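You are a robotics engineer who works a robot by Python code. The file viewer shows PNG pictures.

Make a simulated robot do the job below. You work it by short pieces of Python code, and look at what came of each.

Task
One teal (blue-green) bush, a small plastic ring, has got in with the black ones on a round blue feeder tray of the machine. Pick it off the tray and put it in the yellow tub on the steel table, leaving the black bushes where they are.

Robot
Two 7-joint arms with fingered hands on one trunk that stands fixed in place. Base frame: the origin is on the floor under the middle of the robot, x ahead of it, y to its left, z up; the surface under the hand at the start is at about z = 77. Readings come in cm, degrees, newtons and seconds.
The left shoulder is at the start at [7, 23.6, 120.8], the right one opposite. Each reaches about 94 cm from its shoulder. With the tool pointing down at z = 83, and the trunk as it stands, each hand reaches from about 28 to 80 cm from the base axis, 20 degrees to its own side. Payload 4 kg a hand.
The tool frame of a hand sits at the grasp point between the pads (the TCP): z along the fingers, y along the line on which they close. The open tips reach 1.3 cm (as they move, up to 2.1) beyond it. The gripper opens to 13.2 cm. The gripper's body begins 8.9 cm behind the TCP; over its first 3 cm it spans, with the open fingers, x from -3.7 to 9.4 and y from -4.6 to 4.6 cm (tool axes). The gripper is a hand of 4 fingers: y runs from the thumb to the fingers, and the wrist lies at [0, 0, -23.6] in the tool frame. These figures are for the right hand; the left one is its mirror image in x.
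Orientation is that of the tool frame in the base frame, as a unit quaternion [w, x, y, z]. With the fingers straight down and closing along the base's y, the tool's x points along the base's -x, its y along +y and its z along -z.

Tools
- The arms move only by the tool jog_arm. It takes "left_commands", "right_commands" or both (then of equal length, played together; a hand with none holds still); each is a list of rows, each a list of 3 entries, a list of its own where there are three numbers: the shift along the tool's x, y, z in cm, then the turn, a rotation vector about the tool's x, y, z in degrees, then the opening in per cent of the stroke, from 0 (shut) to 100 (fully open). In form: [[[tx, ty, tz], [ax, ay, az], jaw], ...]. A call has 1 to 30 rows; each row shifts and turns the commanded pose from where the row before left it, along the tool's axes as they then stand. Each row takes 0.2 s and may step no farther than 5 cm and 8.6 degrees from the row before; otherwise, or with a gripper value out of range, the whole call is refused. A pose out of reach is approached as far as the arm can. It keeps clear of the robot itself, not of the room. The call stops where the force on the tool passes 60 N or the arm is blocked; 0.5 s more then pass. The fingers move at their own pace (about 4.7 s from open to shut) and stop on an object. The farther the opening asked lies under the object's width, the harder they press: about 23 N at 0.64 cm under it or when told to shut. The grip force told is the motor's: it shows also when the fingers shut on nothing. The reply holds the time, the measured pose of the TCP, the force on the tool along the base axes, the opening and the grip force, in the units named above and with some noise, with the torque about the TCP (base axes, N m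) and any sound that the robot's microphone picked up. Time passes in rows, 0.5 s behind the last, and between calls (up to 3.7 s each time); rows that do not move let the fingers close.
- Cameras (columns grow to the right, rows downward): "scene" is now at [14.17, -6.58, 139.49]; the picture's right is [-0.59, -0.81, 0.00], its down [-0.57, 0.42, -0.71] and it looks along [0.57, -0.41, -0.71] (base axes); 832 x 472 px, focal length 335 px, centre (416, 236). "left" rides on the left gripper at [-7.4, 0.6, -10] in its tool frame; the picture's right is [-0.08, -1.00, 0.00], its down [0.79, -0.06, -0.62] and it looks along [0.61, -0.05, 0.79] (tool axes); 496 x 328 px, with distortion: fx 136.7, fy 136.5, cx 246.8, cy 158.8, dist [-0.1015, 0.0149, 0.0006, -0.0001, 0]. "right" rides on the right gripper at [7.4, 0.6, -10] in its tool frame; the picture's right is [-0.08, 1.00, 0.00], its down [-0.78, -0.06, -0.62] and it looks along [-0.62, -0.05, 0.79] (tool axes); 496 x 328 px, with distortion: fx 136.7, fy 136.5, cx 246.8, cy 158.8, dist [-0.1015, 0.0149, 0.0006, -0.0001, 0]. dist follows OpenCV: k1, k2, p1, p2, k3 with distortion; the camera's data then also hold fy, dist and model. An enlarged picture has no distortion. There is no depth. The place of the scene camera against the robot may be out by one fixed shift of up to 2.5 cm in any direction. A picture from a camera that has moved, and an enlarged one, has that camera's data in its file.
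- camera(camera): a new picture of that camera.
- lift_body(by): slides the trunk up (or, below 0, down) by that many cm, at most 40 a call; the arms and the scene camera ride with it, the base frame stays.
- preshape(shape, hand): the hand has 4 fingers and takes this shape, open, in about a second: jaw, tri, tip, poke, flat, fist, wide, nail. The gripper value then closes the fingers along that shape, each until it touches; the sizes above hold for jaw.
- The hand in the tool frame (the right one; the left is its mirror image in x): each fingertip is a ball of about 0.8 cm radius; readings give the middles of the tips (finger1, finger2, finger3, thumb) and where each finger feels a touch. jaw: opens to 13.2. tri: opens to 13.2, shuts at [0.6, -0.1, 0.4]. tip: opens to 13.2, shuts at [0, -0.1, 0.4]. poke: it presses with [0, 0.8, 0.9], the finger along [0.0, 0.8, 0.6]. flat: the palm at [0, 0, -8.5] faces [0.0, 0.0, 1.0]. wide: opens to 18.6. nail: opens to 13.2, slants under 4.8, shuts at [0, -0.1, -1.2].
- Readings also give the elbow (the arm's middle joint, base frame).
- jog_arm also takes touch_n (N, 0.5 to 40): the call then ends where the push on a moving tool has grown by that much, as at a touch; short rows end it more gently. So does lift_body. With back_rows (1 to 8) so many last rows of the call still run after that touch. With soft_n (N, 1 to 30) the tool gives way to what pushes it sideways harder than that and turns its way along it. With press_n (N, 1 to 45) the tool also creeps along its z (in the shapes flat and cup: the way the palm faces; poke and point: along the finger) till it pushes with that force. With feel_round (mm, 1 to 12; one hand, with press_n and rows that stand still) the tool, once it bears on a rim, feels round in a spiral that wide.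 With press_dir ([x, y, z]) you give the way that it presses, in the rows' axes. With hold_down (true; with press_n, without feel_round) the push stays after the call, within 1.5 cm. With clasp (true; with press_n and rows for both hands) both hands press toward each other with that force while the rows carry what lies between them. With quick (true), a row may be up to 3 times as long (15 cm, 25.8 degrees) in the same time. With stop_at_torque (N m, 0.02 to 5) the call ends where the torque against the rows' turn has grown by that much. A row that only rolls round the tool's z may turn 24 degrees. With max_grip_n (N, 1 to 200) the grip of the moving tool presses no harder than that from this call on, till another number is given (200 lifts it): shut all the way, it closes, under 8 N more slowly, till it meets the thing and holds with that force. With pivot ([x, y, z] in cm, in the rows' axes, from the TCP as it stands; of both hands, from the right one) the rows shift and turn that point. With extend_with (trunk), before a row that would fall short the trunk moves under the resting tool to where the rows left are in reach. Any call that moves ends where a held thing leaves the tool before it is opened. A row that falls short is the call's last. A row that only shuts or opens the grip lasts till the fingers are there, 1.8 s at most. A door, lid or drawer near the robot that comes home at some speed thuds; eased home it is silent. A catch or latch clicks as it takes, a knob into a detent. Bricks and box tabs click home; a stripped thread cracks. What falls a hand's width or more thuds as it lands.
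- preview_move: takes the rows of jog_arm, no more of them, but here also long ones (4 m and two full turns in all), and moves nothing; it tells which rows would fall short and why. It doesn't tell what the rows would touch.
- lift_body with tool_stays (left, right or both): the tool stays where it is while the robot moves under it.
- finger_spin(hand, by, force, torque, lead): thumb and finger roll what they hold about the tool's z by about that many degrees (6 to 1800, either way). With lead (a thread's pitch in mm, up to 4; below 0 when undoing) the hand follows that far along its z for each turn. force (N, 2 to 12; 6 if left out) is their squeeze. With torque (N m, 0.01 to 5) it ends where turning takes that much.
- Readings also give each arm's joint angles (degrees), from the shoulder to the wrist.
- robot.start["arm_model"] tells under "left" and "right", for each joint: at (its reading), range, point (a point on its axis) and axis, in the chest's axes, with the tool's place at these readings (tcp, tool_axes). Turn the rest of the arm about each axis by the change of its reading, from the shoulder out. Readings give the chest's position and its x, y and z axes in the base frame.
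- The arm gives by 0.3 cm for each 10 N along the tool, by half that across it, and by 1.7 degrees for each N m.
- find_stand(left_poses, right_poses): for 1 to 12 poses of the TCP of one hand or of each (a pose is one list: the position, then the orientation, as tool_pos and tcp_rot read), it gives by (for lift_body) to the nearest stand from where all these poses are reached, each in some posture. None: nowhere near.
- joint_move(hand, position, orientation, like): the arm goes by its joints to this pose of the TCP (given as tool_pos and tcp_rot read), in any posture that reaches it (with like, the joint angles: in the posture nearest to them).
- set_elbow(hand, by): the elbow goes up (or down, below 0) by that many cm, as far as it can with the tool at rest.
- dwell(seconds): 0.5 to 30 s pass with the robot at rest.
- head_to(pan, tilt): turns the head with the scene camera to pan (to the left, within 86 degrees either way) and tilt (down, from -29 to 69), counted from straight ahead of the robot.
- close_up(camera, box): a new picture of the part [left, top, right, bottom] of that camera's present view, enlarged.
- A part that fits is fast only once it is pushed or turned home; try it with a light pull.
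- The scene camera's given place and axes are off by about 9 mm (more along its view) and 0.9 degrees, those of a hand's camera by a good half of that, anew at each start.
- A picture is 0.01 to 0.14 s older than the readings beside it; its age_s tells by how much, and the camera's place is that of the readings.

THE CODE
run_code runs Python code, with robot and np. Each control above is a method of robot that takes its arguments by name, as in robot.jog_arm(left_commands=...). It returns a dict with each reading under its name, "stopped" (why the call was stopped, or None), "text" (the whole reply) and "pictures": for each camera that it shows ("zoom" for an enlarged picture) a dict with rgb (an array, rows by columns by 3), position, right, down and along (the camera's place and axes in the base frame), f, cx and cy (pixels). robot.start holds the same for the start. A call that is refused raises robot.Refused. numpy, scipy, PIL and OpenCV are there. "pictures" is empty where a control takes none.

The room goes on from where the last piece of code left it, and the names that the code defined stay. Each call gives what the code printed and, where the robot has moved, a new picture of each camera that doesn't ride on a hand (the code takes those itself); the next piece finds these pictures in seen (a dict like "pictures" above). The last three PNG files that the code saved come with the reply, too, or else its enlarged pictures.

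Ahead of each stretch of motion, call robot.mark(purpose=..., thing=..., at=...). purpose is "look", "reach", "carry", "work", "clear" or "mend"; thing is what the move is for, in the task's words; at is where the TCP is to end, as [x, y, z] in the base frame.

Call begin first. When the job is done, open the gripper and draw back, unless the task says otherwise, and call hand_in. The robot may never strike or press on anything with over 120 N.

Request:
begin()

```text
The code runs in /workdir/runs/start0.
t: 0.0
left_tool_pos: [48.25, -4.95, 123.65]
left_tcp_rot: [-0.001, 0.0, 1.0, 0.002]
left_wrist_force: [0.8, 0.5, 0.0]
left_wrist_torque: [0.01, 0.01, 0.01]
left_width: 13.17
left_grip_force: 0.1
left_shape: jaw
left_fingertips: [[-2.28, 7.37, 0.53], [-0.01, 7.38, 0.52], [2.28, 7.41, 0.55], [-0.01, -7.54, 0.37]]
left_joint angles: [155.5, -7.8, -128.2, 77.8, -58.0, 72.9, -96.1]
left_elbow: [23.06, 16.36, 151.14]
right_tool_pos: [48.68, -47.32, 120.22]
right_tcp_rot: [-0.002, 0.0, 1.0, 0.0]
right_wrist_force: [-0.4, 0.5, 0.3]
right_wrist_torque: [0.05, -0.01, -0.03]
right_width: 13.2
right_grip_force: 0.1
right_shape: jaw
right_fingertips: [[2.26, 7.33, 0.5], [0.07, 7.41, 0.53], [-2.24, 7.36, 0.49], [-0.03, -7.49, 0.35]]
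right_joint angles: [-17.6, 146.5, 13.2, 82.1, -83.5, 54.2, 11.7]
right_elbow: [18.95, -42.31, 147.8]
trunk travel left (down, up): [-68.8, 25.2]
chest position: [0.3, -0.27, 120.85]
chest axes: [[1.0, -0.0004, -0.003], [0.0004, 1.0, 0.0018], [0.003, -0.0018, 1.0]]
head pan, tilt: [-35.8, 45.0]
at 0 s; pictures: scene
```

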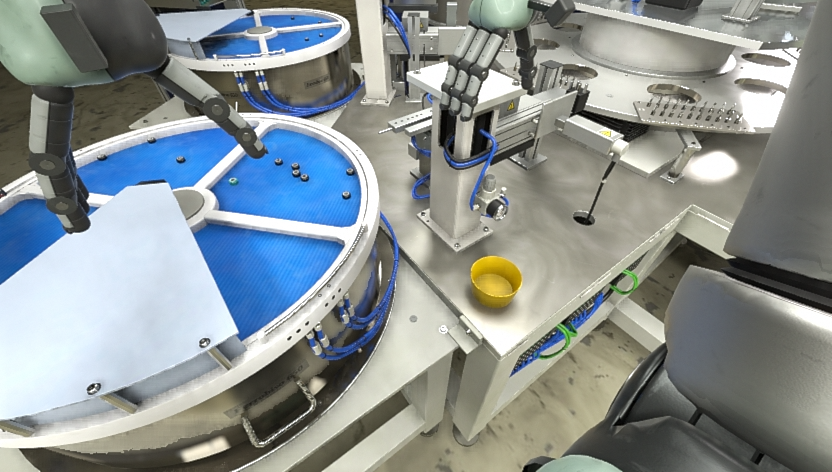

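```python
print(robot.start.keys())
p=robot.start['pictures']['scene']
print({k:v for k,v in p.items() if k!='rgb'})
from PIL import Image
z=robot.close_up(camera='scene',box=[190,130,370,232])
print({k:v for k,v in z['pictures']['zoom'].items() if k!='rgb'}, z['pictures']['zoom']['rgb'].shape)
Image.fromarray(z['pictures']['zoom']['rgb']).save('z.png')
L0=robot.camera(camera='left')['pictures']['left']
R0=robot.camera(camera='right')['pictures']['right']
for n,P in (('l',L0),('r',R0)):
    print({k:v for k,v in P.items() if k!='rgb'})
    Image.fromarray(P['rgb']).resize((992,656),Image.LANCZOS).save(n+'.png')
print(robot.start['arm_model'])
```

```text
dict_keys(['stopped', 'text', 't', 'left_tool_pos', 'left_tcp_rot', 'left_wrist_force', 'left_wrist_torque', 'left_width', 'left_grip_force', 'left_shape', 'left_fingertips', 'left_joint angles', 'left_elbow', 'right_tool_pos', 'right_tcp_rot', 'right_wrist_force', 'right_wrist_torque', 'right_width', 'right_grip_force', 'right_shape', 'right_fingertips', 'right_joint angles', 'right_elbow', 'trunk travel left (down, up)', 'chest position', 'chest axes', 'head pan, tilt', 'pictures', 'arm_model'])
{'position': array([ 14.17,  -6.58, 139.49]), 'right': array([-5.856e-01, -8.106e-01,  3.000e-04]), 'down': array([-0.575 ,  0.4151, -0.7051]), 'along': array([ 0.5714, -0.4131, -0.7091]), 'f': 335.2, 'cx': 416.0, 'cy': 236.0, 'age_s': 0.108}
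{'position': array([ 14.17,  -6.58, 139.49]), 'right': array([-5.856e-01, -8.106e-01,  3.000e-04]), 'down': array([-0.575 ,  0.4151, -0.7051]), 'along': array([ 0.5714, -0.4131, -0.7091]), 'f': 1549.3, 'cx': 1044.6, 'cy': 490.2, 'age_s': 0.108} (472, 832, 3)
{'position': array([ 55.54,  -4.58, 133.61]), 'right': array([ 0.0761, -0.9971, -0.0012]), 'down': array([-0.7836, -0.0606,  0.6182]), 'along': array([-0.6164, -0.0461, -0.786 ]), 'f': 136.7, 'cx': 246.8, 'cy': 158.8, 'fy': 136.5, 'dist': array([-1.015e-01,  1.490e-02,  6.000e-04, -1.000e-04,  0.000e+00]), 'model': 'radial', 'age_s': 0.084}
{'position': array([ 41.25, -46.53, 130.15]), 'right': array([ 7.900e-02,  9.968e-01, -3.000e-04]), 'down': array([ 0.7856, -0.0621,  0.6157]), 'along': array([ 0.6136, -0.0488, -0.7881]), 'f': 136.7, 'cx': 246.8, 'cy': 158.8, 'fy': 136.5, 'dist': array([-1.015e-01,  1.490e-02,  6.000e-04, -1.000e-04,  0.000e+00]), 'model': 'radial', 'age_s': 0.092}
{'left': {'at': [155.54, -7.82, -128.19, 77.8, -57.97, 72.86, -96.05], 'range': [[-66.0, 170.0], [-23.0, 147.0], [-147.0, 147.0], [2.0, 144.0], [-84.0, 84.0], [-115.0, 115.0], [-172.0, 172.0]], 'point': [[6.64, 16.44, 0.02], [6.64, 23.76, 0.01], [10.89, 22.36, 9.42], [22.43, 16.64, 30.28], [39.97, -5.39, 29.03], [47.44, -4.6, 26.75], [47.47, -4.62, 21.25]], 'axis': [[0.0, -1.0, 0.0018], [-0.9115, 0.0007, 0.4114], [-0.4076, 0.1345, -0.9032], [0.751, 0.6121, -0.2477], [-0.2886, -0.0331, -0.9569], [-0.1051, 0.9945, -0.0027], [-0.0047, 0.0023, 1.0]], 'slides': [False, False, False, False, False, False, False], 'tcp': [47.55, -4.66, 3.12], 'tool_axes': [[-1.0, 0.0003, -0.0047], [0.0004, 1.0, -0.0023], [0.0047, -0.0023, -1.0]]}, 'right': {'at': [-17.62, 146.51, 13.15, 82.08, -83.54, 54.18, 11.71], 'range': [[-66.0, 170.0], [-23.0, 147.0], [-147.0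, 147.0], [2.0, 144.0], [-84.0, 84.0], [-115.0, 115.0], [-172.0, 172.0]], 'point': [[6.64, -16.01, 0.08], [6.64, -23.34, 0.09], [9.25, -29.07, 8.39], [18.36, -41.86, 27.22], [46.51, -40.52, 28.06], [47.82, -46.77, 23.48], [47.85, -46.78, 17.98]], 'axis': [[0.0, -1.0, 0.0018], [-0.954, 0.0005, 0.2999], [0.2501, -0.5504, 0.7966], [-0.0559, 0.8132, 0.5794], [0.1144, -0.5712, 0.8128], [0.9793, 0.2025, 0.0044], [0.005, -0.0023, -1.0]], 'slides': [False, False, False, False, False, False, False], 'tcp': [47.94, -46.82, -0.15], 'tool_axes': [[-1.0, 0.0004, -0.005], [0.0004, 1.0, -0.0023], [0.005, -0.0023, -1.0]]}}
at 0 s; pictures: z.png, l.png, r.png
```

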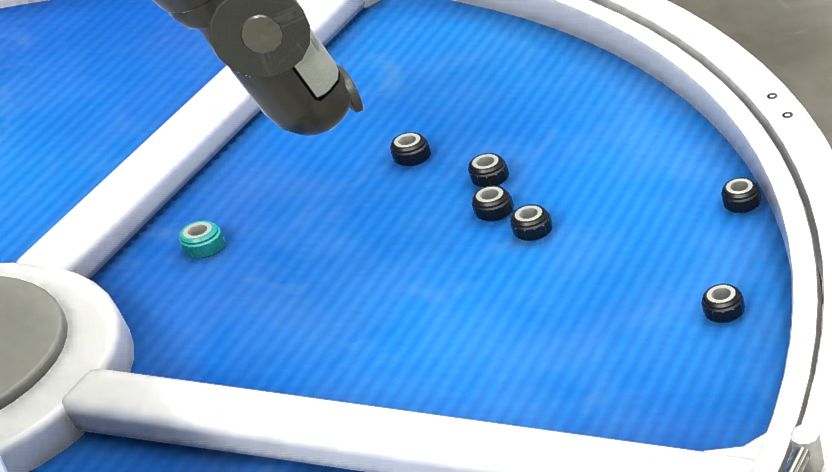

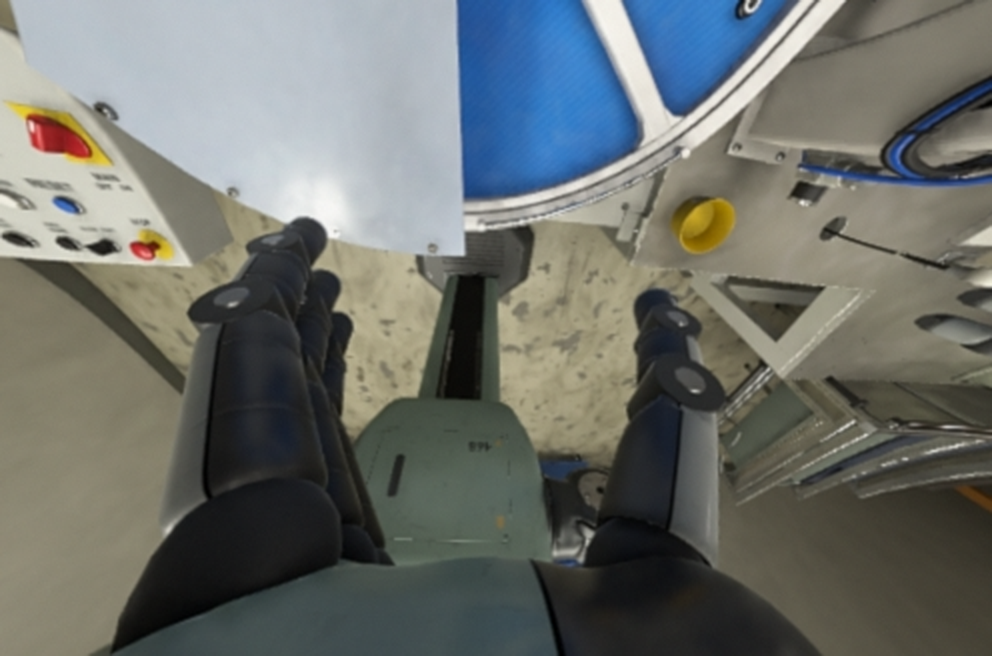

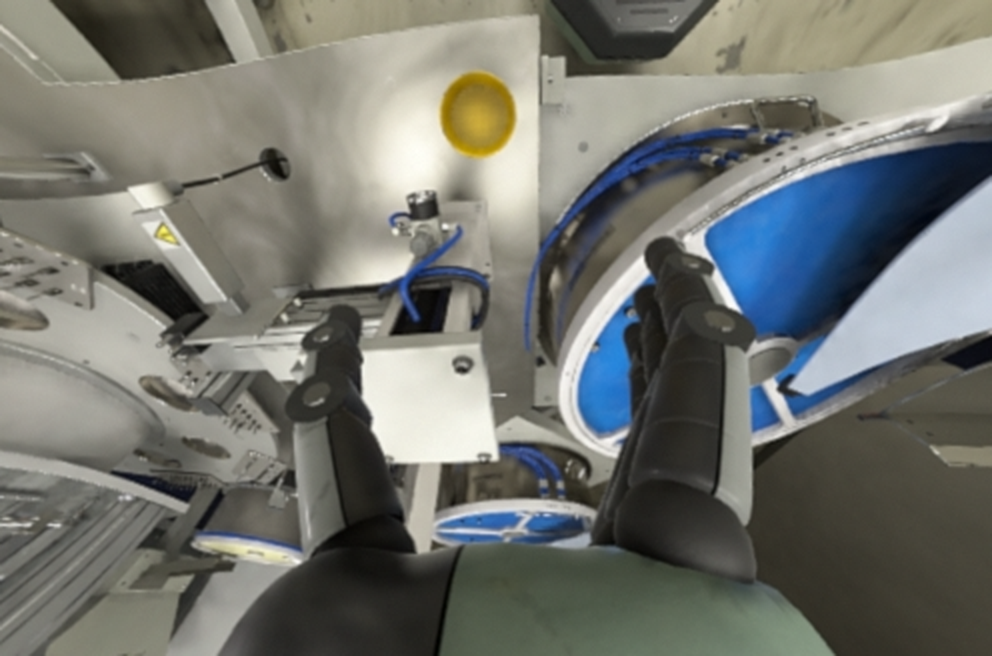

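```python
import cv2
S0=robot.start['pictures']['scene']
def ray(P,u,v):
    if 'dist' in P and P.get('dist') is not None:
        K=np.array([[P['f'],0,P['cx']],[0,P.get('fy',P['f']),P['cy']],[0,0,1]])
        x,y=cv2.undistortPointsIter(np.array([[[u,v]]],float),K,np.array(P['dist']),None,None,(3,100,1e-9))[0,0]
    else:
        x=(u-P['cx'])/P['f'];y=(v-P['cy'])/P.get('fy',P['f'])
    d=np.array(P['along'])+x*np.array(P['right'])+y*np.array(P['down'])
    return np.array(P['position'],float),d/np.linalg.norm(d)
def tri(*rs):
    A=np.zeros((3,3));b=np.zeros(3)
    for o,d in rs:
        M=np.eye(3)-np.outer(d,d);A+=M;b+=M@o
    p=np.linalg.solve(A,b)
    return p.round(2),[round(float(np.linalg.norm(np.cross(p-o,d))),2) for o,d in rs]
def onz(r,z):
    o,d=r;return (o+d*(z-o[2])/d[2]).round(2)
def proj(P,p):
    q=np.array(p,float)-P['position'];x,y,zz=q@P['right'],q@P['down'],q@P['along']
    x/=zz;y/=zz
    if P.get('dist') is not None:
        k1,k2,p1,p2,k3=P['dist'];r2=x*x+y*y;s=1+k1*r2+k2*r2*r2
        x,y=x*s+2*p1*x*y+p2*(r2+2*x*x),y*s+p1*(r2+2*y*y)+2*p2*x*y
    return np.array([P['cx']+P['f']*x,P['cy']+P.get('fy',P['f'])*y]).round(1)
def zoom(cam,box,name):
    P=robot.close_up(camera=cam,box=box)['pictures']['zoom']
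    Image.fromarray(P['rgb']).save(name+'.png');print(name,P['rgb'].shape,P['f'],P['cx'],P['cy']);return P
print('tub rim',tri(ray(S0,496.5,276),ray(L0,352,111),ray(R0,239,56)))
ZL=zoom('left',[280,0,420,93],'a')
ZR=zoom('right',[270,90,420,235],'b')
ZS=zoom('scene',[160,100,440,290],'c')
```

```text
tub rim (array([ 41.33, -48.96,  79.85]), [0.36, 0.88, 0.92])
a (324, 496, 3) 358.5 -72.0 502.5
b (324, 496, 3) 254.7 32.7 154.3
c (472, 832, 3) 832.7 704.2 337.9
at 0 s; pictures: a.png, b.png, c.png
```

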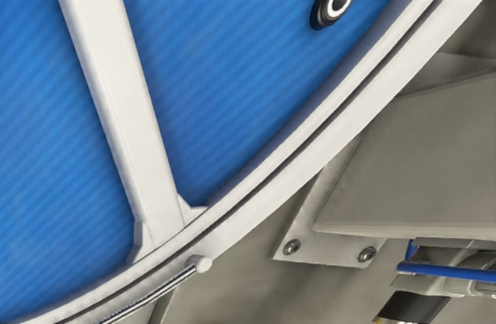

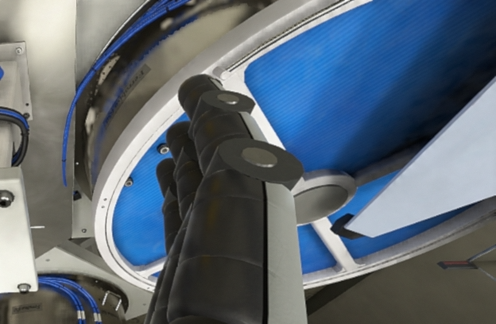

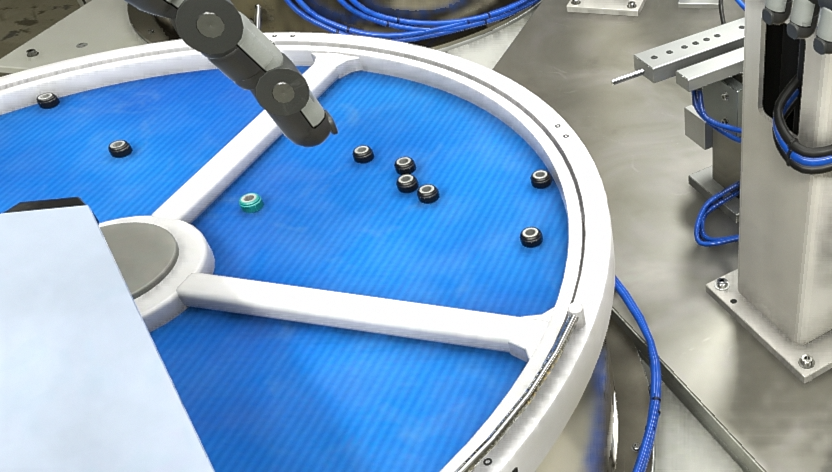

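```python
print('bush A',tri(ray(ZS,531,233),ray(ZL,339,3),ray(ZR,165,149)))
print('bush A S+L',tri(ray(ZS,531,233),ray(ZL,339,3)))
print('bush A S+R',tri(ray(ZS,531,233),ray(ZR,165,149)))
print('bush B',tri(ray(ZS,541,175),ray(ZR,130,182)))
print('post',tri(ray(ZS,577,307),ray(ZL,203,265),ray(ZR,226,74)))
print('hub',tri(ray(ZS,122,258),ray(ZR,312,202)))
for zz in (100,102,104,106):
    print(zz,'teal',onz(ray(ZS,250,198),zz),'hub',onz(ray(ZS,122,258),zz))
Z1=zoom('scene',[205,160,265,200],'a')
Z2=zoom('scene',[440,230,560,320],'b')
Z3=zoom('scene',[140,0,370,130],'c')
```

```text
bush A (array([ 67.24, -27.59,  97.5 ]), [0.99, 1.07, 0.2])
bush A S+L (array([ 67.73, -28.06,  96.81]), [0.99, 0.99])
bush A S+R (array([ 67.54, -27.09,  96.66]), [0.33, 0.33])
bush B (array([ 74.44, -31.71,  96.82]), [0.37, 0.37])
post (array([ 54.1 , -24.84, 100.48]), [0.91, 0.99, 0.23])
hub (array([79.86,  0.66, 99.13]), [0.28, 0.28])
100 teal [ 80.17  -9.3  100.  ] hub [ 77.93   0.42 100.  ]
102 teal [ 76.83  -9.16 102.  ] hub [7.47e+01 7.00e-02 1.02e+02]
104 teal [ 73.49  -9.02 104.  ] hub [ 71.47  -0.28 104.  ]
106 teal [ 70.14  -8.89 106.  ] hub [ 68.24  -0.64 106.  ]
a (472, 832, 3) 3955.2 2551.8 896.8
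b (472, 832, 3) 1757.8 -24.5 31.5
c (472, 832, 3) 1212.5 998.4 853.7
at 0 s; pictures: a.png, b.png, c.png
```

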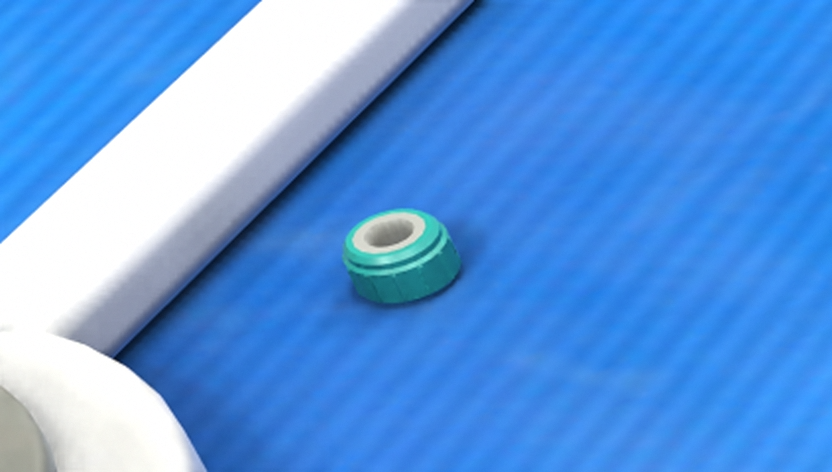

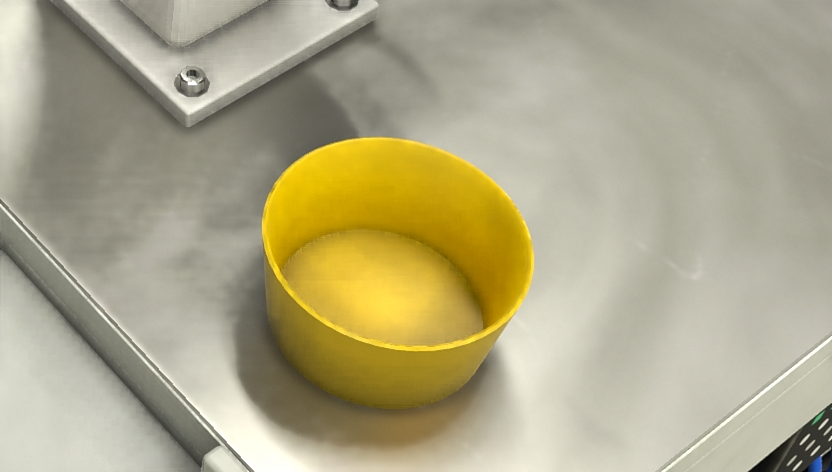

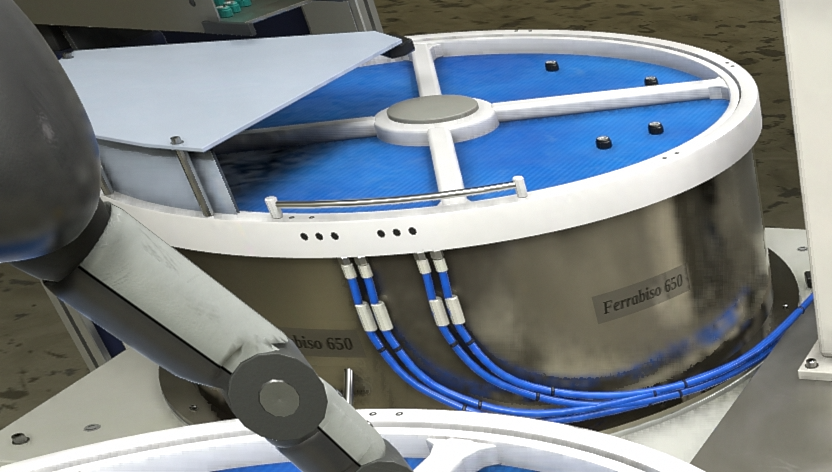

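```python
from scipy.spatial.transform import Rotation as Rot
def RQ(q): return Rot.from_quat([q[1],q[2],q[3],q[0]])
def QR(R):
    q=R.as_quat();return [q[3],q[0],q[1],q[2]]
st=robot.start
from PIL import ImageDraw
ZA=zoom('scene',[0,80,300,250],'a'); ZB=zoom('scene',[420,40,570,125],'b')
for P,h,n in ((ZA,'left','a'),(ZB,'right','b')):
    im=Image.fromarray(P['rgb']);d=ImageDraw.Draw(im)
    for t in st[h+'_fingertips']:
        w=np.array(st[h+'_tool_pos'])+RQ(st[h+'_tcp_rot']).apply(t)
        u,v=proj(P,w);r=0.8*P['f']/((w-P['position'])@P['along'])
        d.ellipse([u-r,v-r,u+r,v+r],outline='red');print(h,w.round(1),u,v,r)
    im.save(n+'.png')
def topview(P,z,x0,x1,y0,y1,s,name,grid=5):
    xs=np.arange(x1,x0,-1/s);ys=np.arange(y1,y0,-1/s)
    X,Y=np.meshgrid(xs,ys,indexing='ij')
    q=np.stack([X,Y,np.full_like(X,z)],-1)-P['position']
    x,y,w=q@P['right'],q@P['down'],q@P['along'];x/=w;y/=w
    if P.get('dist') is not None:
        k1,k2,p1,p2,k3=P['dist'];r2=x*x+y*y;ss=1+k1*r2+k2*r2*r2;x,y=x*ss,y*ss
    im=cv2.remap(P['rgb'],(P['cx']+P['f']*x).astype('f'),(P['cy']+P.get('fy',P['f'])*y).astype('f'),cv2.INTER_CUBIC)
    im=Image.fromarray(im);d=ImageDraw.Draw(im)
    for gx in range(int(np.ceil(x0/grid))*grid,int(x1)+1,grid):
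        d.line([0,(x1-gx)*s,im.width,(x1-gx)*s],fill=(255,120,0));d.text((2,(x1-gx)*s),str(gx),fill='red')
    for gy in range(int(np.ceil(y0/grid))*grid,int(y1)+1,grid):
        d.line([(y1-gy)*s,0,(y1-gy)*s,im.height],fill=(255,120,0));d.text(((y1-gy)*s+2,2),str(gy),fill='red')
    im.save(name+'.png')
topview(ZS,96,50,115,-40,20,13,'c')
```

```text
a (472, 832, 3) 929.6 1153.7 432.9
b (472, 832, 3) 1859.1 -22.2 1087.4
left [ 50.5   2.4 123.1] 225.8 249.7 25.960090188021393
left [ 48.3   2.4 123.2] 226.2 285.1 27.205611807585313
left [ 46.    2.5 123.1] 226.8 325.8 28.56736722335621
left [ 48.3 -12.5 123.2] 731.7 138.1 22.242374250120537
right [ 46.4 -40.  119.7] 307.1 344.5 32.16388515165684
right [ 48.6 -39.9 119.7] 245.8 317.1 31.320121117955583
right [ 50.9 -40.  119.7] 188.5 285.7 30.473761665949997
right [ 48.7 -54.8 119.9] 632.4 183.5 27.76237061726655
at 0 s; pictures: a.png, b.png, c.png
```

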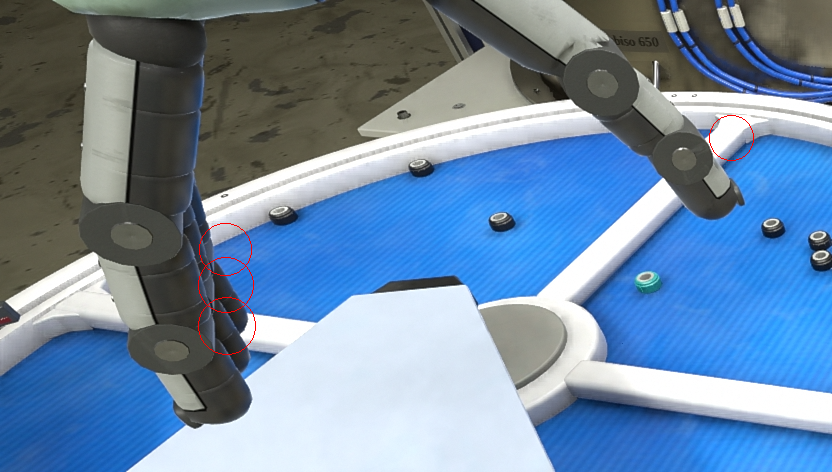

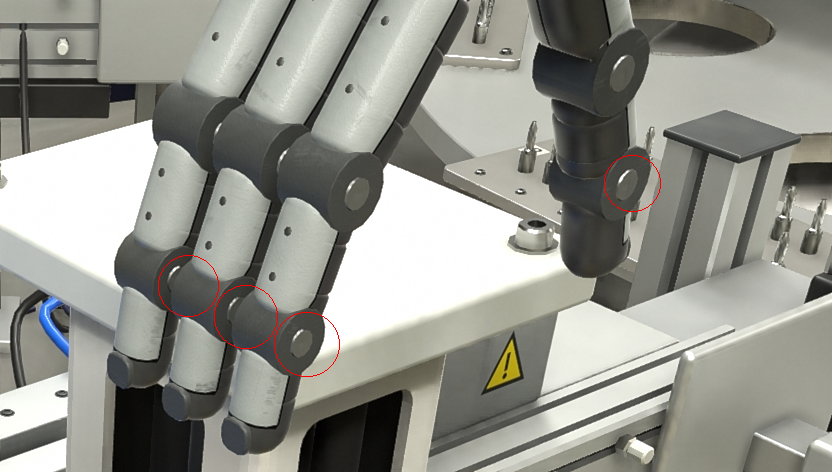

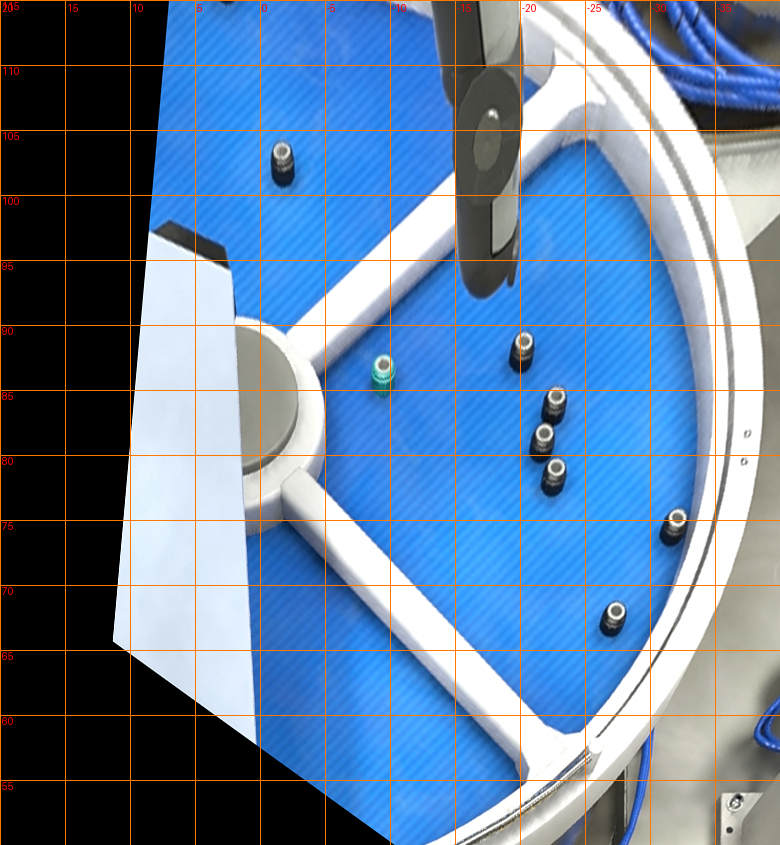

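```python
ZL2=zoom('left',[305,55,440,145],'a')
ZR2=zoom('right',[120,0,310,126],'b')
ZS2=zoom('scene',[390,190,710,372],'c')
for n,P in (('a',ZL2),('b',ZR2)):
    Image.fromarray(P['rgb']).resize((P['rgb'].shape[1]*2,P['rgb'].shape[0]*2),Image.LANCZOS).save(n+'.png')
```

```text
a (324, 496, 3) 388.9 -168.9 361.3
b (324, 496, 3) 277.8 327.9 391.7
c (472, 832, 3) 869.3 68.5 119.3
at 0 s; pictures: c.png, a.png, b.png
```

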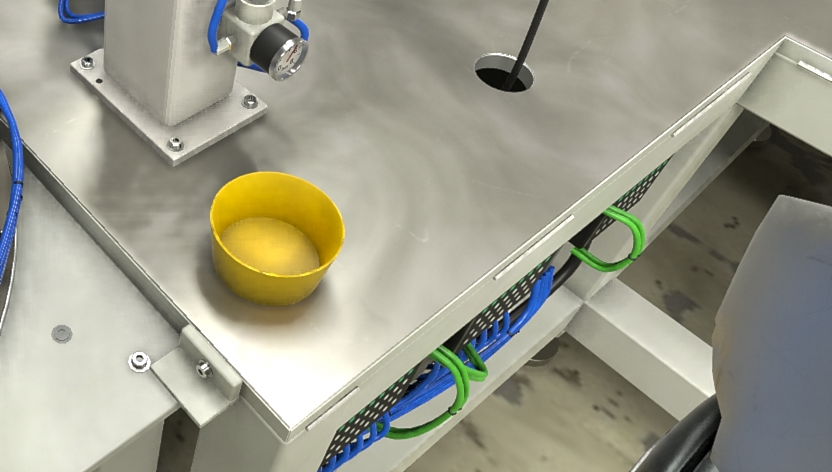

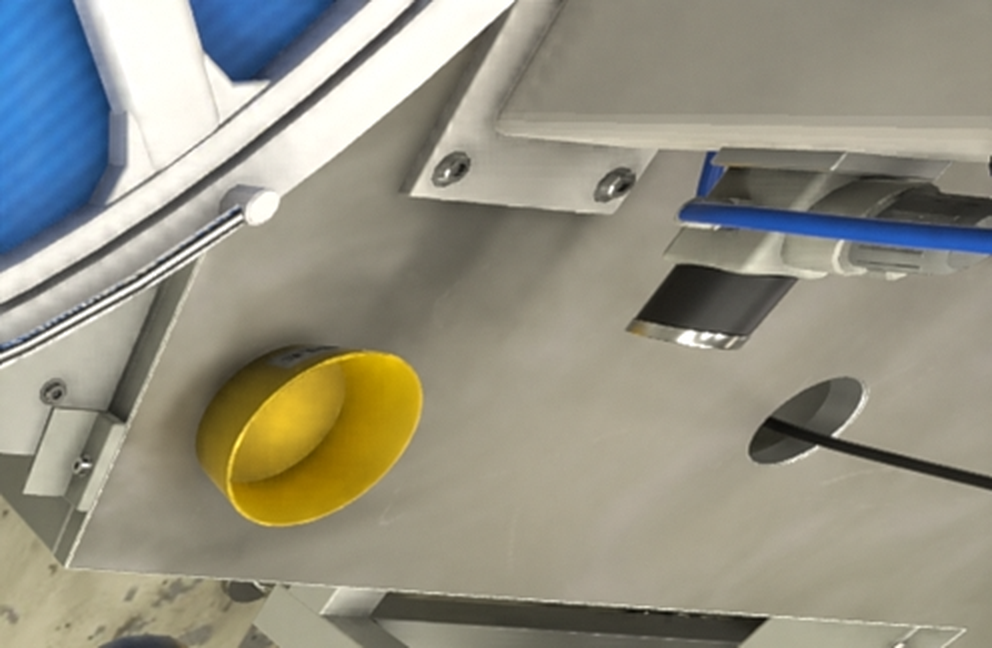

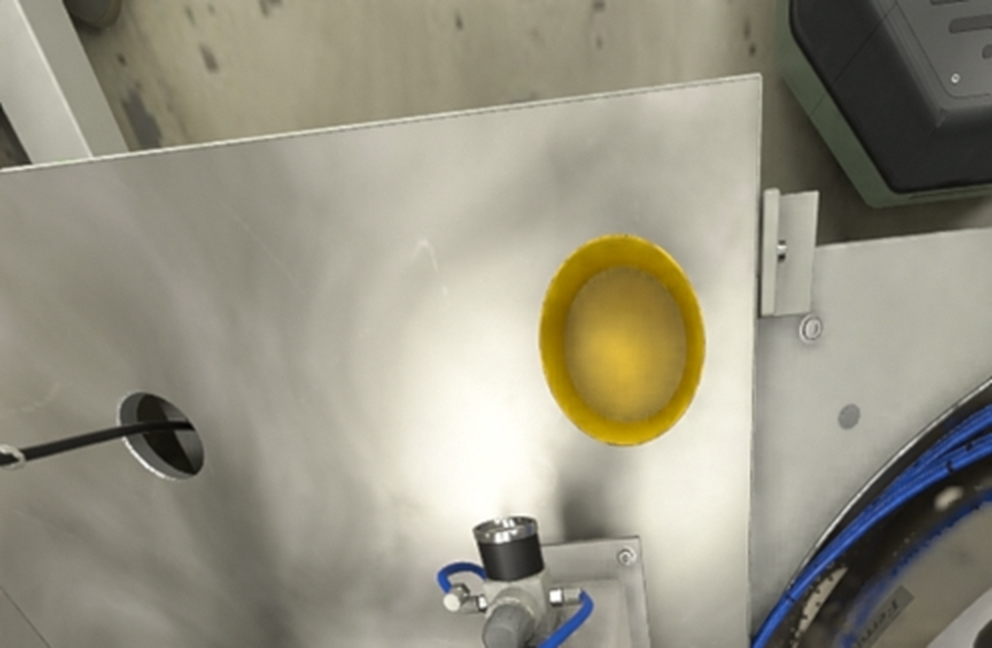

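```python
from scipy.optimize import least_squares
for P in (S0,ZS,ZS2,ZA,ZB,Z1,Z2): P['cam']='S'
for P in (L0,ZL,ZL2): P['cam']='L'
for P in (R0,ZR,ZR2): P['cam']='R'
obs={
'corner':[(ZS2,290,431),(ZL2,70/2,567/2),(ZR2,760/2,75/2)],
'corner2':[(ZS2,785,35),(ZL2,963/2,629/2)],
'hole':[(ZS2,505,72),(ZL2,808/2,420/2),(ZR2,161/2,436/2)],
'tub':[(ZS2,277,222),(ZL2,324/2,437/2),(ZR2,622/2,344/2)],
'bolt1':[(ZS2,176,142),(ZL2,455/2,167/2),(ZR2,626/2,556/2)],
'bolt2':[(ZS2,251,99),(ZL2,620/2,183/2)],
'bolt3':[(ZS2,140,359),(ZL2,55/2,391/2),(ZR2,812/2,327/2)],
'A':[(ZS,531,233),(ZL,339,3),(ZR,165,149)],
'B':[(ZS,541,175),(ZR,130,182)],
'post':[(ZS,577,306),(ZL2,262/2,207/2),(ZR,226,74)],
'hub':[(ZS,122,258),(ZR,312,202)],
}
def tipw(h,i,s=st): return np.array(s[h+'_tool_pos'])+RQ(s[h+'_tcp_rot']).apply(s[h+'_fingertips'][i])
known=[(ZA,221,394,tipw('left',2)),(ZA,221,348,tipw('left',1)),(ZA,712,196,tipw('left',3)),
(ZB,259,424,tipw('right',0)),(ZB,199,392,tipw('right',1)),(ZB,141,360,tipw('right',2)),(ZB,592,248,tipw('right',3))]
def corr(P,c):
    Q=dict(P);B=np.array([P['right'],P['down'],P['along']]).T
    Q['position']=P['position']+B@c[:3]
    B2=B@Rot.from_rotvec(np.radians(c[3:])).as_matrix()
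    Q['right'],Q['down'],Q['along']=B2.T;return Q
def ang(P,u,v,p):
    o,d=ray(P,u,v);e=p-o;e/=np.linalg.norm(e);return np.degrees(np.cross(d,e))
def BA(obs,known,extra=None):
    names=list(obs)
    x0=np.concatenate([np.zeros(18)]+[tri(*[ray(*o) for o in obs[n]])[0] for n in names])
    def f(x):
        C={'S':x[:6],'L':x[6:12],'R':x[12:18]};r=[x[:3]/1.8,x[3:6]/0.6,x[6:9]/0.3,x[9:12]/0.35,x[12:15]/0.3,x[15:18]/0.35]
        pts={n:x[18+3*i:21+3*i] for i,n in enumerate(names)}
        for n in names:
            for P,u,v in obs[n]: r.append(ang(corr(P,C[P['cam']]),u,v,pts[n])/(0.4 if n=='hub' else 0.12))
        for P,u,v,p in known: r.append(ang(corr(P,C[P['cam']]),u,v,p)/(0.2 if P['cam']=='S' else 0.4))
        if extra: r.append(extra(pts))
        return np.concatenate(r)
    s=least_squares(f,x0);x=s.x
    print('cost',s.cost,len(s.fun));C={'S':x[:6],'L':x[6:12],'R':x[12:18]}
    for k in C: print(k,C[k].round(2))
    pts={n:x[18+3*i:21+3*i] for i,n in enumerate(names)}
    for n in names: print(n,pts[n].round(2))
    return C,pts
C,pts=BA(obs,known)
cc=lambda P:corr(P,C[P['cam']])
print(cc(S0)['position'])
zt=(pts['A'][2]+pts['B'][2])/2
print('teal',onz(ray(cc(Z1),389,232),zt))
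topview(cc(S0),zt,30,120,-70,40,9,'c')
```

```text
cost 11.917323890955517 126
S [ 1.49 -1.91 -0.82 -0.27 -0.54  0.15]
L [-0.23  0.2   0.26 -0.17  0.11  0.38]
R [-0.24  0.23 -0.02 -0.13 -0.07  0.13]
corner [ 28.72 -39.32  76.66]
corner2 [  28.62 -117.16   77.57]
hole [ 43.74 -87.62  76.9 ]
tub [ 41.17 -49.08  82.07]
bolt1 [ 55.85 -50.64  78.45]
bolt2 [ 55.8  -60.74  78.59]
bolt3 [ 41.14 -34.49  74.14]
A [ 66.97 -28.12  98.48]
B [ 73.6  -32.54  98.66]
post [ 54.02 -25.44 101.44]
hub [ 79.92  -0.3  100.29]
[ 13.92830096  -8.24113085 141.41545299]
teal [ 85.76 -10.36  98.57]
at 0 s; pictures: c.png
```

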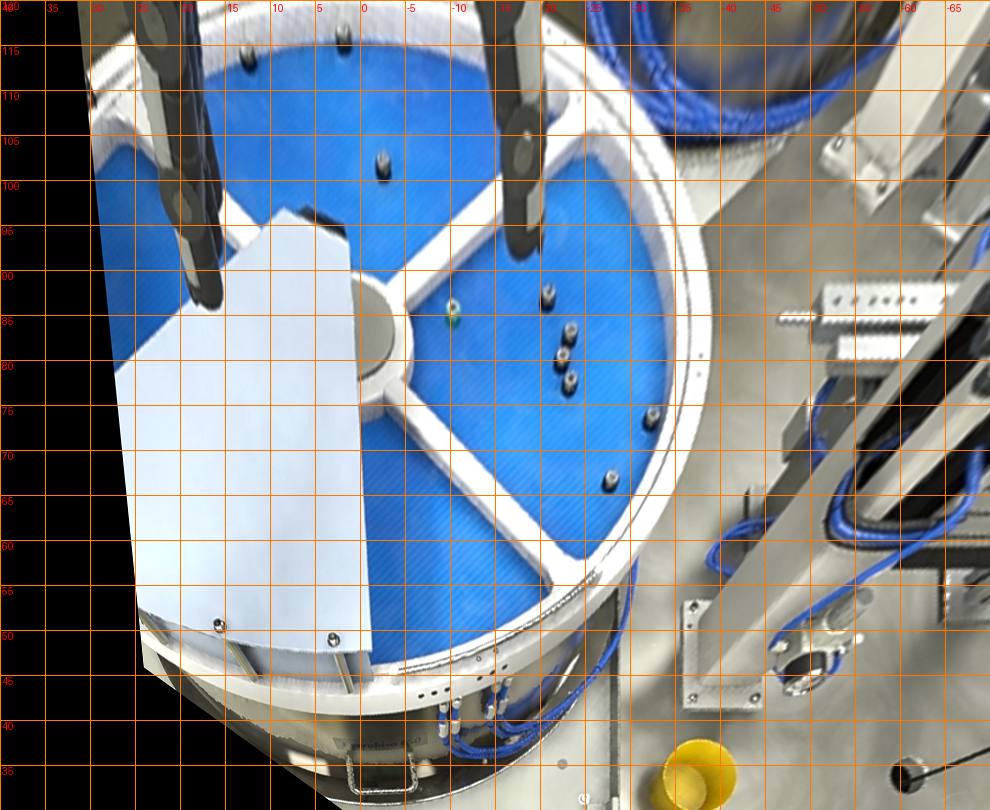

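```python
def circ(d,P,c,r,col='red',k=1):
    ps=[tuple(k*proj(P,np.array(c)+[r*np.cos(a),r*np.sin(a),0])) for a in np.linspace(0,2*np.pi,60)]
    d.line(ps,fill=col)
T=onz(ray(cc(Z1),389,232),zt)
im=Image.fromarray(Z1['rgb']).resize((832*3,472*3),Image.LANCZOS);d=ImageDraw.Draw(im)
circ(d,cc(Z1),T,0.6,k=3);circ(d,cc(Z1),T-[0,0,1.0],0.9,k=3);circ(d,cc(Z1),T-[0,0,.4],0.9,'yellow',k=3)
im.crop((900,500,1500,1000)).save('a.png')
print('spoke top edges',[onz(ray(cc(Z1),*p),99.7) for p in ((0,240),(262,0),(60,335),(430,0))])
print('spoke bottom',[onz(ray(cc(Z1),*p),97.6) for p in ((115,355),(474,0))])
print('tub rim',[onz(ray(cc(Z2),*p),82.07) for p in ((262,222),(534,262),(375,137),(420,351))])
ZR3=zoom('right',[150,140,290,250],'b');ZR3['cam']='R'
Image.fromarray(ZR3['rgb']).resize((992,648),Image.LANCZOS).save('b.png')
ZS3=zoom('scene',[350,20,620,200],'c');ZS3['cam']='S'
def ori(az,tilt,roll):
    # z leans by tilt toward azimuth az; roll 0: tool x back/down, y to the left
    return Rot.from_euler('z',az,degrees=True)*Rot.from_euler('y',-tilt,degrees=True)*RQ([0,0,1,0])*Rot.from_euler('z',roll,degrees=True)
for roll in (0,180):
  for tilt in (10,15,20,25,30,35,40):
    r=robot.find_stand(right_poses=[[85.8,-10.4,98.5]+QR(ori(9,tilt,roll))])
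    print(roll,tilt,r['text'][:200])
```

```text
spoke top edges [array([87.75, -4.59, 99.7 ]), array([ 93.14, -10.34,  99.7 ]), array([84.14, -4.85, 99.7 ]), array([ 91.21, -12.96,  99.7 ])]
spoke bottom [array([86.44, -5.36, 97.6 ]), array([ 94.57, -13.92,  97.6 ])]
tub rim [array([ 45.26, -45.11,  82.07]), array([ 37.  , -52.87,  82.07]), array([ 45.89, -52.43,  82.07]), array([ 36.65, -45.8 ,  82.07])]
b (324, 496, 3) 366.5 330.1 53.5
c (472, 832, 3) 878.9 235.1 566.4
0 10 by: None
0 15 by: None
0 20 by: None
0 25 by: None
0 30 by: None
0 35 by: 0.0
0 40 by: 0.0
180 10 by: None
180 15 by: None
180 20 by: None
180 25 by: None
180 30 by: None
180 35 by: 0.0
180 40 by: 0.0
at 0 s; pictures: scene, a.png, b.png, c.png
```

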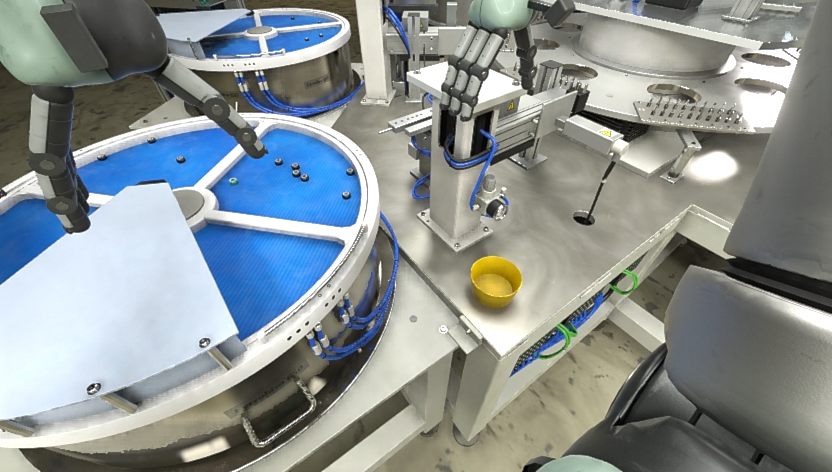

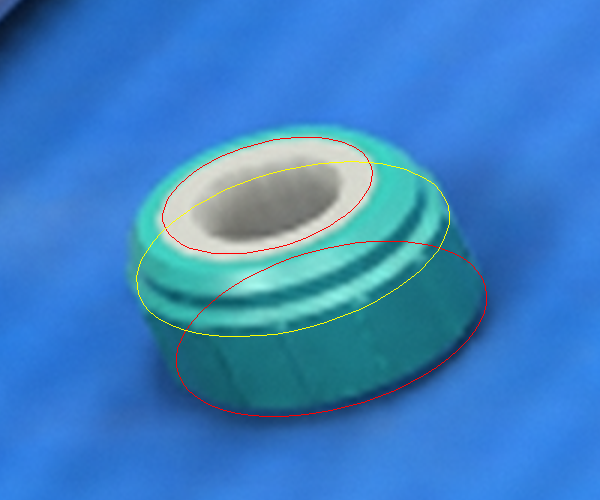

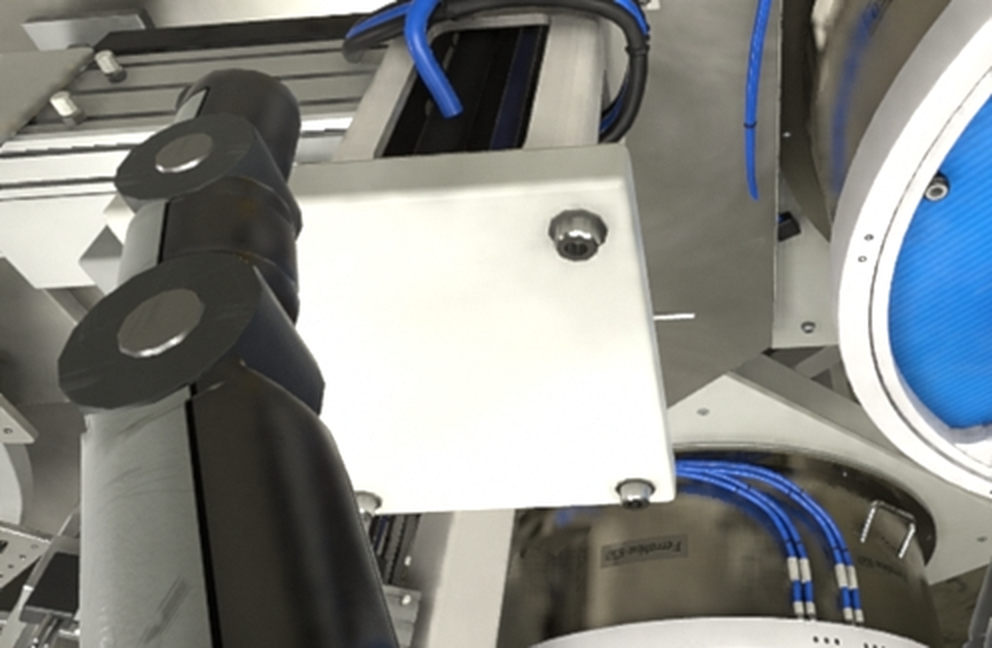

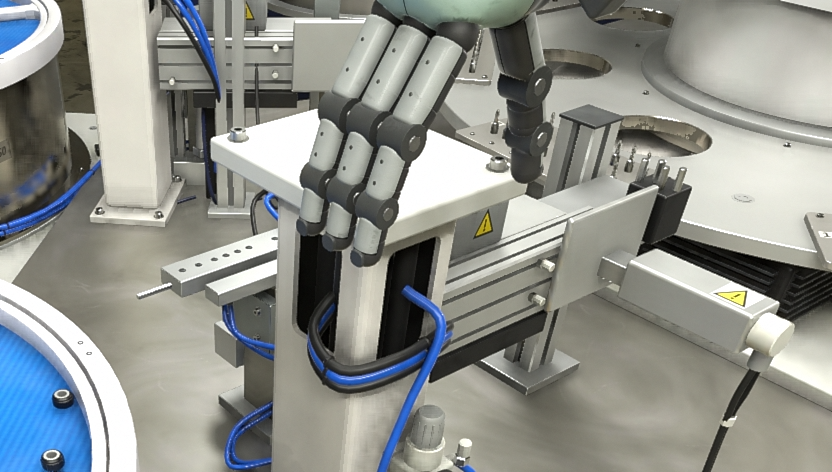

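```python
pc=tri(ray(cc(ZS3),211,137),ray(cc(ZR3),675/2,500/2));print('plate far-left',pc)
print('near-left',onz(ray(cc(ZR3),632/2,178/2),pc[0][2]),'near-right',onz(ray(cc(ZS3),530,175),pc[0][2]))
cv=tri(ray(cc(S0),239,333),ray(cc(L0),465/2,254/2));print('cover corner',cv)
print('cover far',onz(ray(cc(S0),168,182),cv[0][2]),onz(ray(cc(S0),127,186),cv[0][2]))
print('gauge',tri(ray(cc(ZS2),289,60),ray(cc(ZR2),505/2,524/2),ray(cc(ZL2),686/2,340/2)))
AM=st['arm_model']
def fk(h,q,s=None,all=False):
    s=s or st;m=AM[h];R=np.eye(3);t=np.zeros(3);ps=[]
    for i in range(7):
        p=np.array(m['point'][i]);a=np.array(m['axis'][i]);a=a/np.linalg.norm(a)
        ps.append(R@p+t)
        Ri=Rot.from_rotvec(a*np.radians(q[i]-m['at'][i])).as_matrix()
        t=t+R@(p-Ri@p);R=R@Ri
    Cx=np.array(s['chest axes']).T;c0=np.array(s['chest position'])
    P=Cx@(R@np.array(m['tcp'])+t)+c0;RR=Rot.from_matrix(Cx@R@np.array(m['tool_axes']).T)
    return (P,RR,[Cx@p+c0 for p in ps]) if all else (P,RR)
def ik(h,p,R,q0,w=0.003,s=None):
    lo,hi=np.array(AM[h]['range']).T
    def f(q):
        P,RR=fk(h,q,s);return np.concatenate([P-p,np.degrees((RR*R.inv()).as_rotvec())*0.5,w*(q-q0)])
    r=least_squares(f,np.clip(q0,lo+.01,hi-.01),bounds=(lo,hi));return r.x,np.linalg.norm(r.fun[:6])
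q0=np.array(st['right_joint angles']);print(fk('right',q0)[0])
rng=np.random.default_rng(0);lo,hi=np.array(AM['right']['range']).T
for roll in (0,180):
  for k in range(10):
    q,e=ik('right',np.array([85.8,-10.4,98.5]),ori(9,35,roll),q0 if k==0 else rng.uniform(lo,hi))
    if e<0.3: print(roll,q.round(0),round(e,2),fk('right',q,all=True)[2][3].round(0))
```

```text
plate far-left (array([ 74.31, -48.83, 115.84]), [0.01, 0.01])
near-left [ 55.09 -48.67 115.84] near-right [ 54.3  -63.06 115.84]
cover corner (array([ 41.96,  -2.38, 105.67]), [0.09, 0.09])
cover far [ 80.05  -0.36 105.67] [ 83.06   5.76 105.67]
gauge (array([ 49.77, -57.52,  90.24]), [0.2, 0.13, 0.15])
[ 48.24255796 -47.0656784  120.48890875]
0 [  77.  -23.   31.   33.   56.  -51. -158.] 0.02 [ 39. -12. 116.]
0 [ 81.   5. -44.  31. -58. -45. -15.] 0.0 [ 42. -24. 118.]
0 [ 63.  -5.  -7.  49. -18. -76. -71.] 0.01 [ 39. -20. 108.]
0 [ 72.   2. -22.  39. -48. -63. -35.] 0.0 [ 41. -24. 113.]
0 [ 61.  -9.  -5.  51.   3. -77. -92.] 0.0 [ 38. -18. 107.]
180 [ 109.    0. -147.   47.  -29.   23. -119.] 0.01 [ 41. -22. 130.]
180 [ 71.   2. -20.  40. -46. -65. 142.] 0.01 [ 41. -24. 112.]
180 [ 64. -15.   1.  47.  30. -74.  59.] 0.0 [ 38. -15. 109.]
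180 [  91.    5.  -80.   29.  -60.  -15. -172.] 0.03 [ 42. -24. 122.]
at 0 s; pictures: none, as the robot has not moved
```

```python
from scipy.spatial.transform import Slerp
def rows_from(poses,jaws):
    out=[]
    for (p0,R0_),(p1,R1),j in zip(poses[:-1],poses[1:],jaws):
        out.append([[float(x) for x in R0_.inv().apply(np.array(p1)-np.array(p0))],[float(x) for x in np.degrees((R0_.inv()*R1).as_rotvec())],float(j)])
    return out
def line(p0,R0_,p1,R1,n,ease=False):
    sl=Slerp([0,1],Rot.concatenate([R0_,R1]));ts=np.linspace(0,1,n+1)
    if ease: ts=ts*ts*(3-2*ts)*0.7+0.3*ts;ts[-1]=1
    return [(np.array(p0)+(np.array(p1)-np.array(p0))*t,sl(t)) for t in ts]
pR=np.array(st['right_tool_pos']);RR0=RQ(st['right_tcp_rot'])
pL=np.array(st['left_tool_pos']);RL0=RQ(st['left_tcp_rot'])
n=26
Lrows=rows_from(line(pL,RL0,[45,25,124],RL0,10)+[(np.array([45,25,124]),RL0)]*(n-10),[100]*n)
for roll in (0,180,-180):
    poses=[(pR,RR0)]+[(pR+(np.array([83,-11,106])-pR)*t,ori(9*t,35*t,roll*t)) for t in np.linspace(0,1,n+1)[1:]]
    r=robot.preview_move(right_commands=rows_from(poses,[100]*n),left_commands=Lrows)
    print(roll,r['text'],'\n')
print(r.keys())
```

```text
0 right hand would fall short: row 17, 18, 19, 20, 21, 22, 23, 24, 25, 26 (row 17: joint 1, 2, 5 at its end (1 is at the shoulder); short by 0.7 cm and 0.0 degrees; another posture of the arm reaches the last pose; with extend_with the robot looks for a place from which the rows are in reach)
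left fingertips at the last pose, as now bent (base frame): [[47.2, 32.4, 123.4], [44.9, 32.4, 123.4], [42.6, 32.4, 123.4], [44.9, 17.4, 123.5]]
right fingertips at the last pose, as now bent (base frame): [[80.2, -3.7, 104.5], [82.1, -3.5, 105.8], [83.9, -3.2, 107.2], [84.3, -18.2, 105.9]] 

180 right hand would fall short: row 17, 18, 19, 20, 21, 22, 23, 24, 25, 26 (row 17: joint 1, 2, 5 at its end (1 is at the shoulder); short by 0.7 cm and 2.0 degrees; another posture of the arm reaches the last pose; with extend_with the robot looks for a place from which the rows are in reach)
left fingertips at the last pose, as now bent (base frame): [[47.2, 32.4, 123.4], [44.9, 32.4, 123.4], [42.6, 32.4, 123.4], [44.9, 17.4, 123.5]]
right fingertips at the last pose, as now bent (base frame): [[86.2, -17.8, 107.1], [84.4, -18.1, 105.8], [82.5, -18.3, 104.5], [82.0, -3.3, 105.9]] 

-180 right hand would fall short: row 17, 18, 19, 20, 21, 22, 23, 24, 25, 26 (row 17: joint 1, 2, 5 at its end (1 is at the shoulder); short by 0.7 cm and 2.0 degrees; another posture of the arm reaches the last pose; with extend_with the robot looks for a place from which the rows are in reach)
left fingertips at the last pose, as now bent (base frame): [[47.2, 32.4, 123.4], [44.9, 32.4, 123.4], [42.6, 32.4, 123.4], [44.9, 17.4, 123.5]]
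right fingertips at the last pose, as now bent (base frame): [[86.2, -17.8, 107.1], [84.4, -18.1, 105.8], [82.5, -18.4, 104.5], [82.0, -3.4, 105.9]] 

dict_keys(['stopped', 'text', 'right hand would fall short', 'left fingertips at the last pose, as now bent (base frame)', 'right fingertips at the last pose, as now bent (base frame)', 'pictures'])
at 0 s; pictures: scene
```

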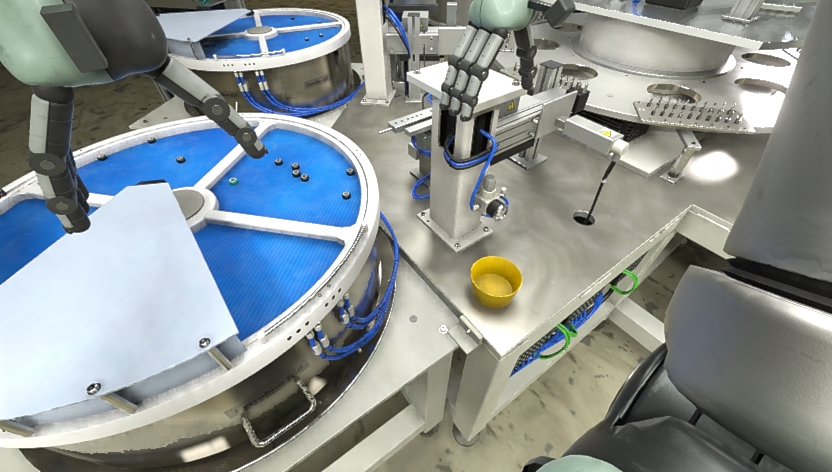

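```python
import time
def segd(p,a,b):
    t=np.clip((p-a)@(b-a)/max((b-a)@(b-a),1e-9),0,1);return np.linalg.norm(p-a-t*(b-a))
def pathinfo(qa,qb,n=21):
    F=[fk('right',qa+(qb-qa)*t,all=True) for t in np.linspace(0,1,n)]
    P=np.array([f[0] for f in F])
    return max(segd(p,P[0],P[-1]) for p in P),min(P[0,2],P[-1,2])-P[:,2].min(),F
t0=time.time()
for tgt,tilt,roll in (([80,-13,114],35,180),([70,-20,120],35,180),([60,-30,122],20,180),([50,-45,125],10,180),([80,-13,114],35,0)):
    seen_=[]
    for k in range(14):
        g=rng.uniform(lo,hi);g[0]=rng.uniform(40,170);g[1]=rng.uniform(-20,80)
        q,e=ik('right',np.array(tgt,float),ori(9,tilt,roll),g)
        if e<0.3:
            dv,sk,F=pathinfo(q0,q);seen_.append((round(dv,1),round(sk,1),q.round(0),F[-1][2][3].round(0)))
    print(tgt,tilt,roll,round(time.time()-t0))
    for s_ in sorted(seen_,key=lambda a:a[0])[:5]: print('   ',*s_)
```

```text
[80, -13, 114] 35 180 1
    31.2 26.1 [ 130.    9. -142.   66.  -38.   26. -120.] [ 35. -27. 141.]
    31.5 26.6 [ 132.    7. -147.   67.  -33.   28. -116.] [ 35. -26. 142.]
    31.5 26.6 [ 132.    7. -147.   67.  -33.   28. -116.] [ 35. -26. 142.]
    32.8 18.1 [ 80.  -5.  10.  46. -84. -95. 163.] [ 42. -21. 118.]
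    35.1 11.8 [  67.   -9.    3.   69.  -20. -101.  104.] [ 40. -19. 110.]
[70, -20, 120] 35 180 1
    22.0 20.8 [ 126.   35. -102.   84.  -75.    6. -138.] [ 32. -41. 138.]
[60, -30, 122] 20 180 2
    20.3 19.6 [ 156.   33. -143.   91.  -64.   39. -139.] [ 21. -41. 147.]
    20.8 18.3 [ 143.   41. -119.   87.  -84.   27. -147.] [ 25. -44. 142.]
    74.5 17.6 [143. -23. 117.  87.  81.  29. -67.] [ 28. -13. 146.]
    74.5 17.6 [143. -23. 117.  87.  81.  29. -67.] [ 28. -13. 146.]
[50, -45, 125] 10 180 3
    0.1 0.0 [ -12.  143.   21.   83.  -84.   50. -172.] [ 16. -44. 148.]
    78.3 16.1 [149.  -5. 112.  83.  84.  50. -78.] [ 26. -23. 150.]
    78.4 16.1 [149.  -5. 112.  83.  84.  50. -78.] [ 26. -23. 150.]
    78.4 16.1 [149.  -5. 112.  83.  84.  50. -78.] [ 26. -23. 150.]
[80, -13, 114] 35 0 4
    30.4 24.6 [ 121.   14. -118.   59.  -59.   14.   42.] [ 37. -30. 137.]
    30.5 24.9 [ 123.   13. -125.   61.  -54.   18.   47.] [ 37. -29. 138.]
    30.5 23.0 [105.  16. -81.  50. -78. -12.  23.] [ 40. -30. 130.]
    30.9 25.7 [ 129.   10. -138.   65.  -42.   24.   56.] [ 35. -28. 141.]
    31.5 26.6 [ 132.    7. -147.   67.  -33.   28.   64.] [ 35. -26. 142.]
at 0 s; pictures: none, as the robot has not moved
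```

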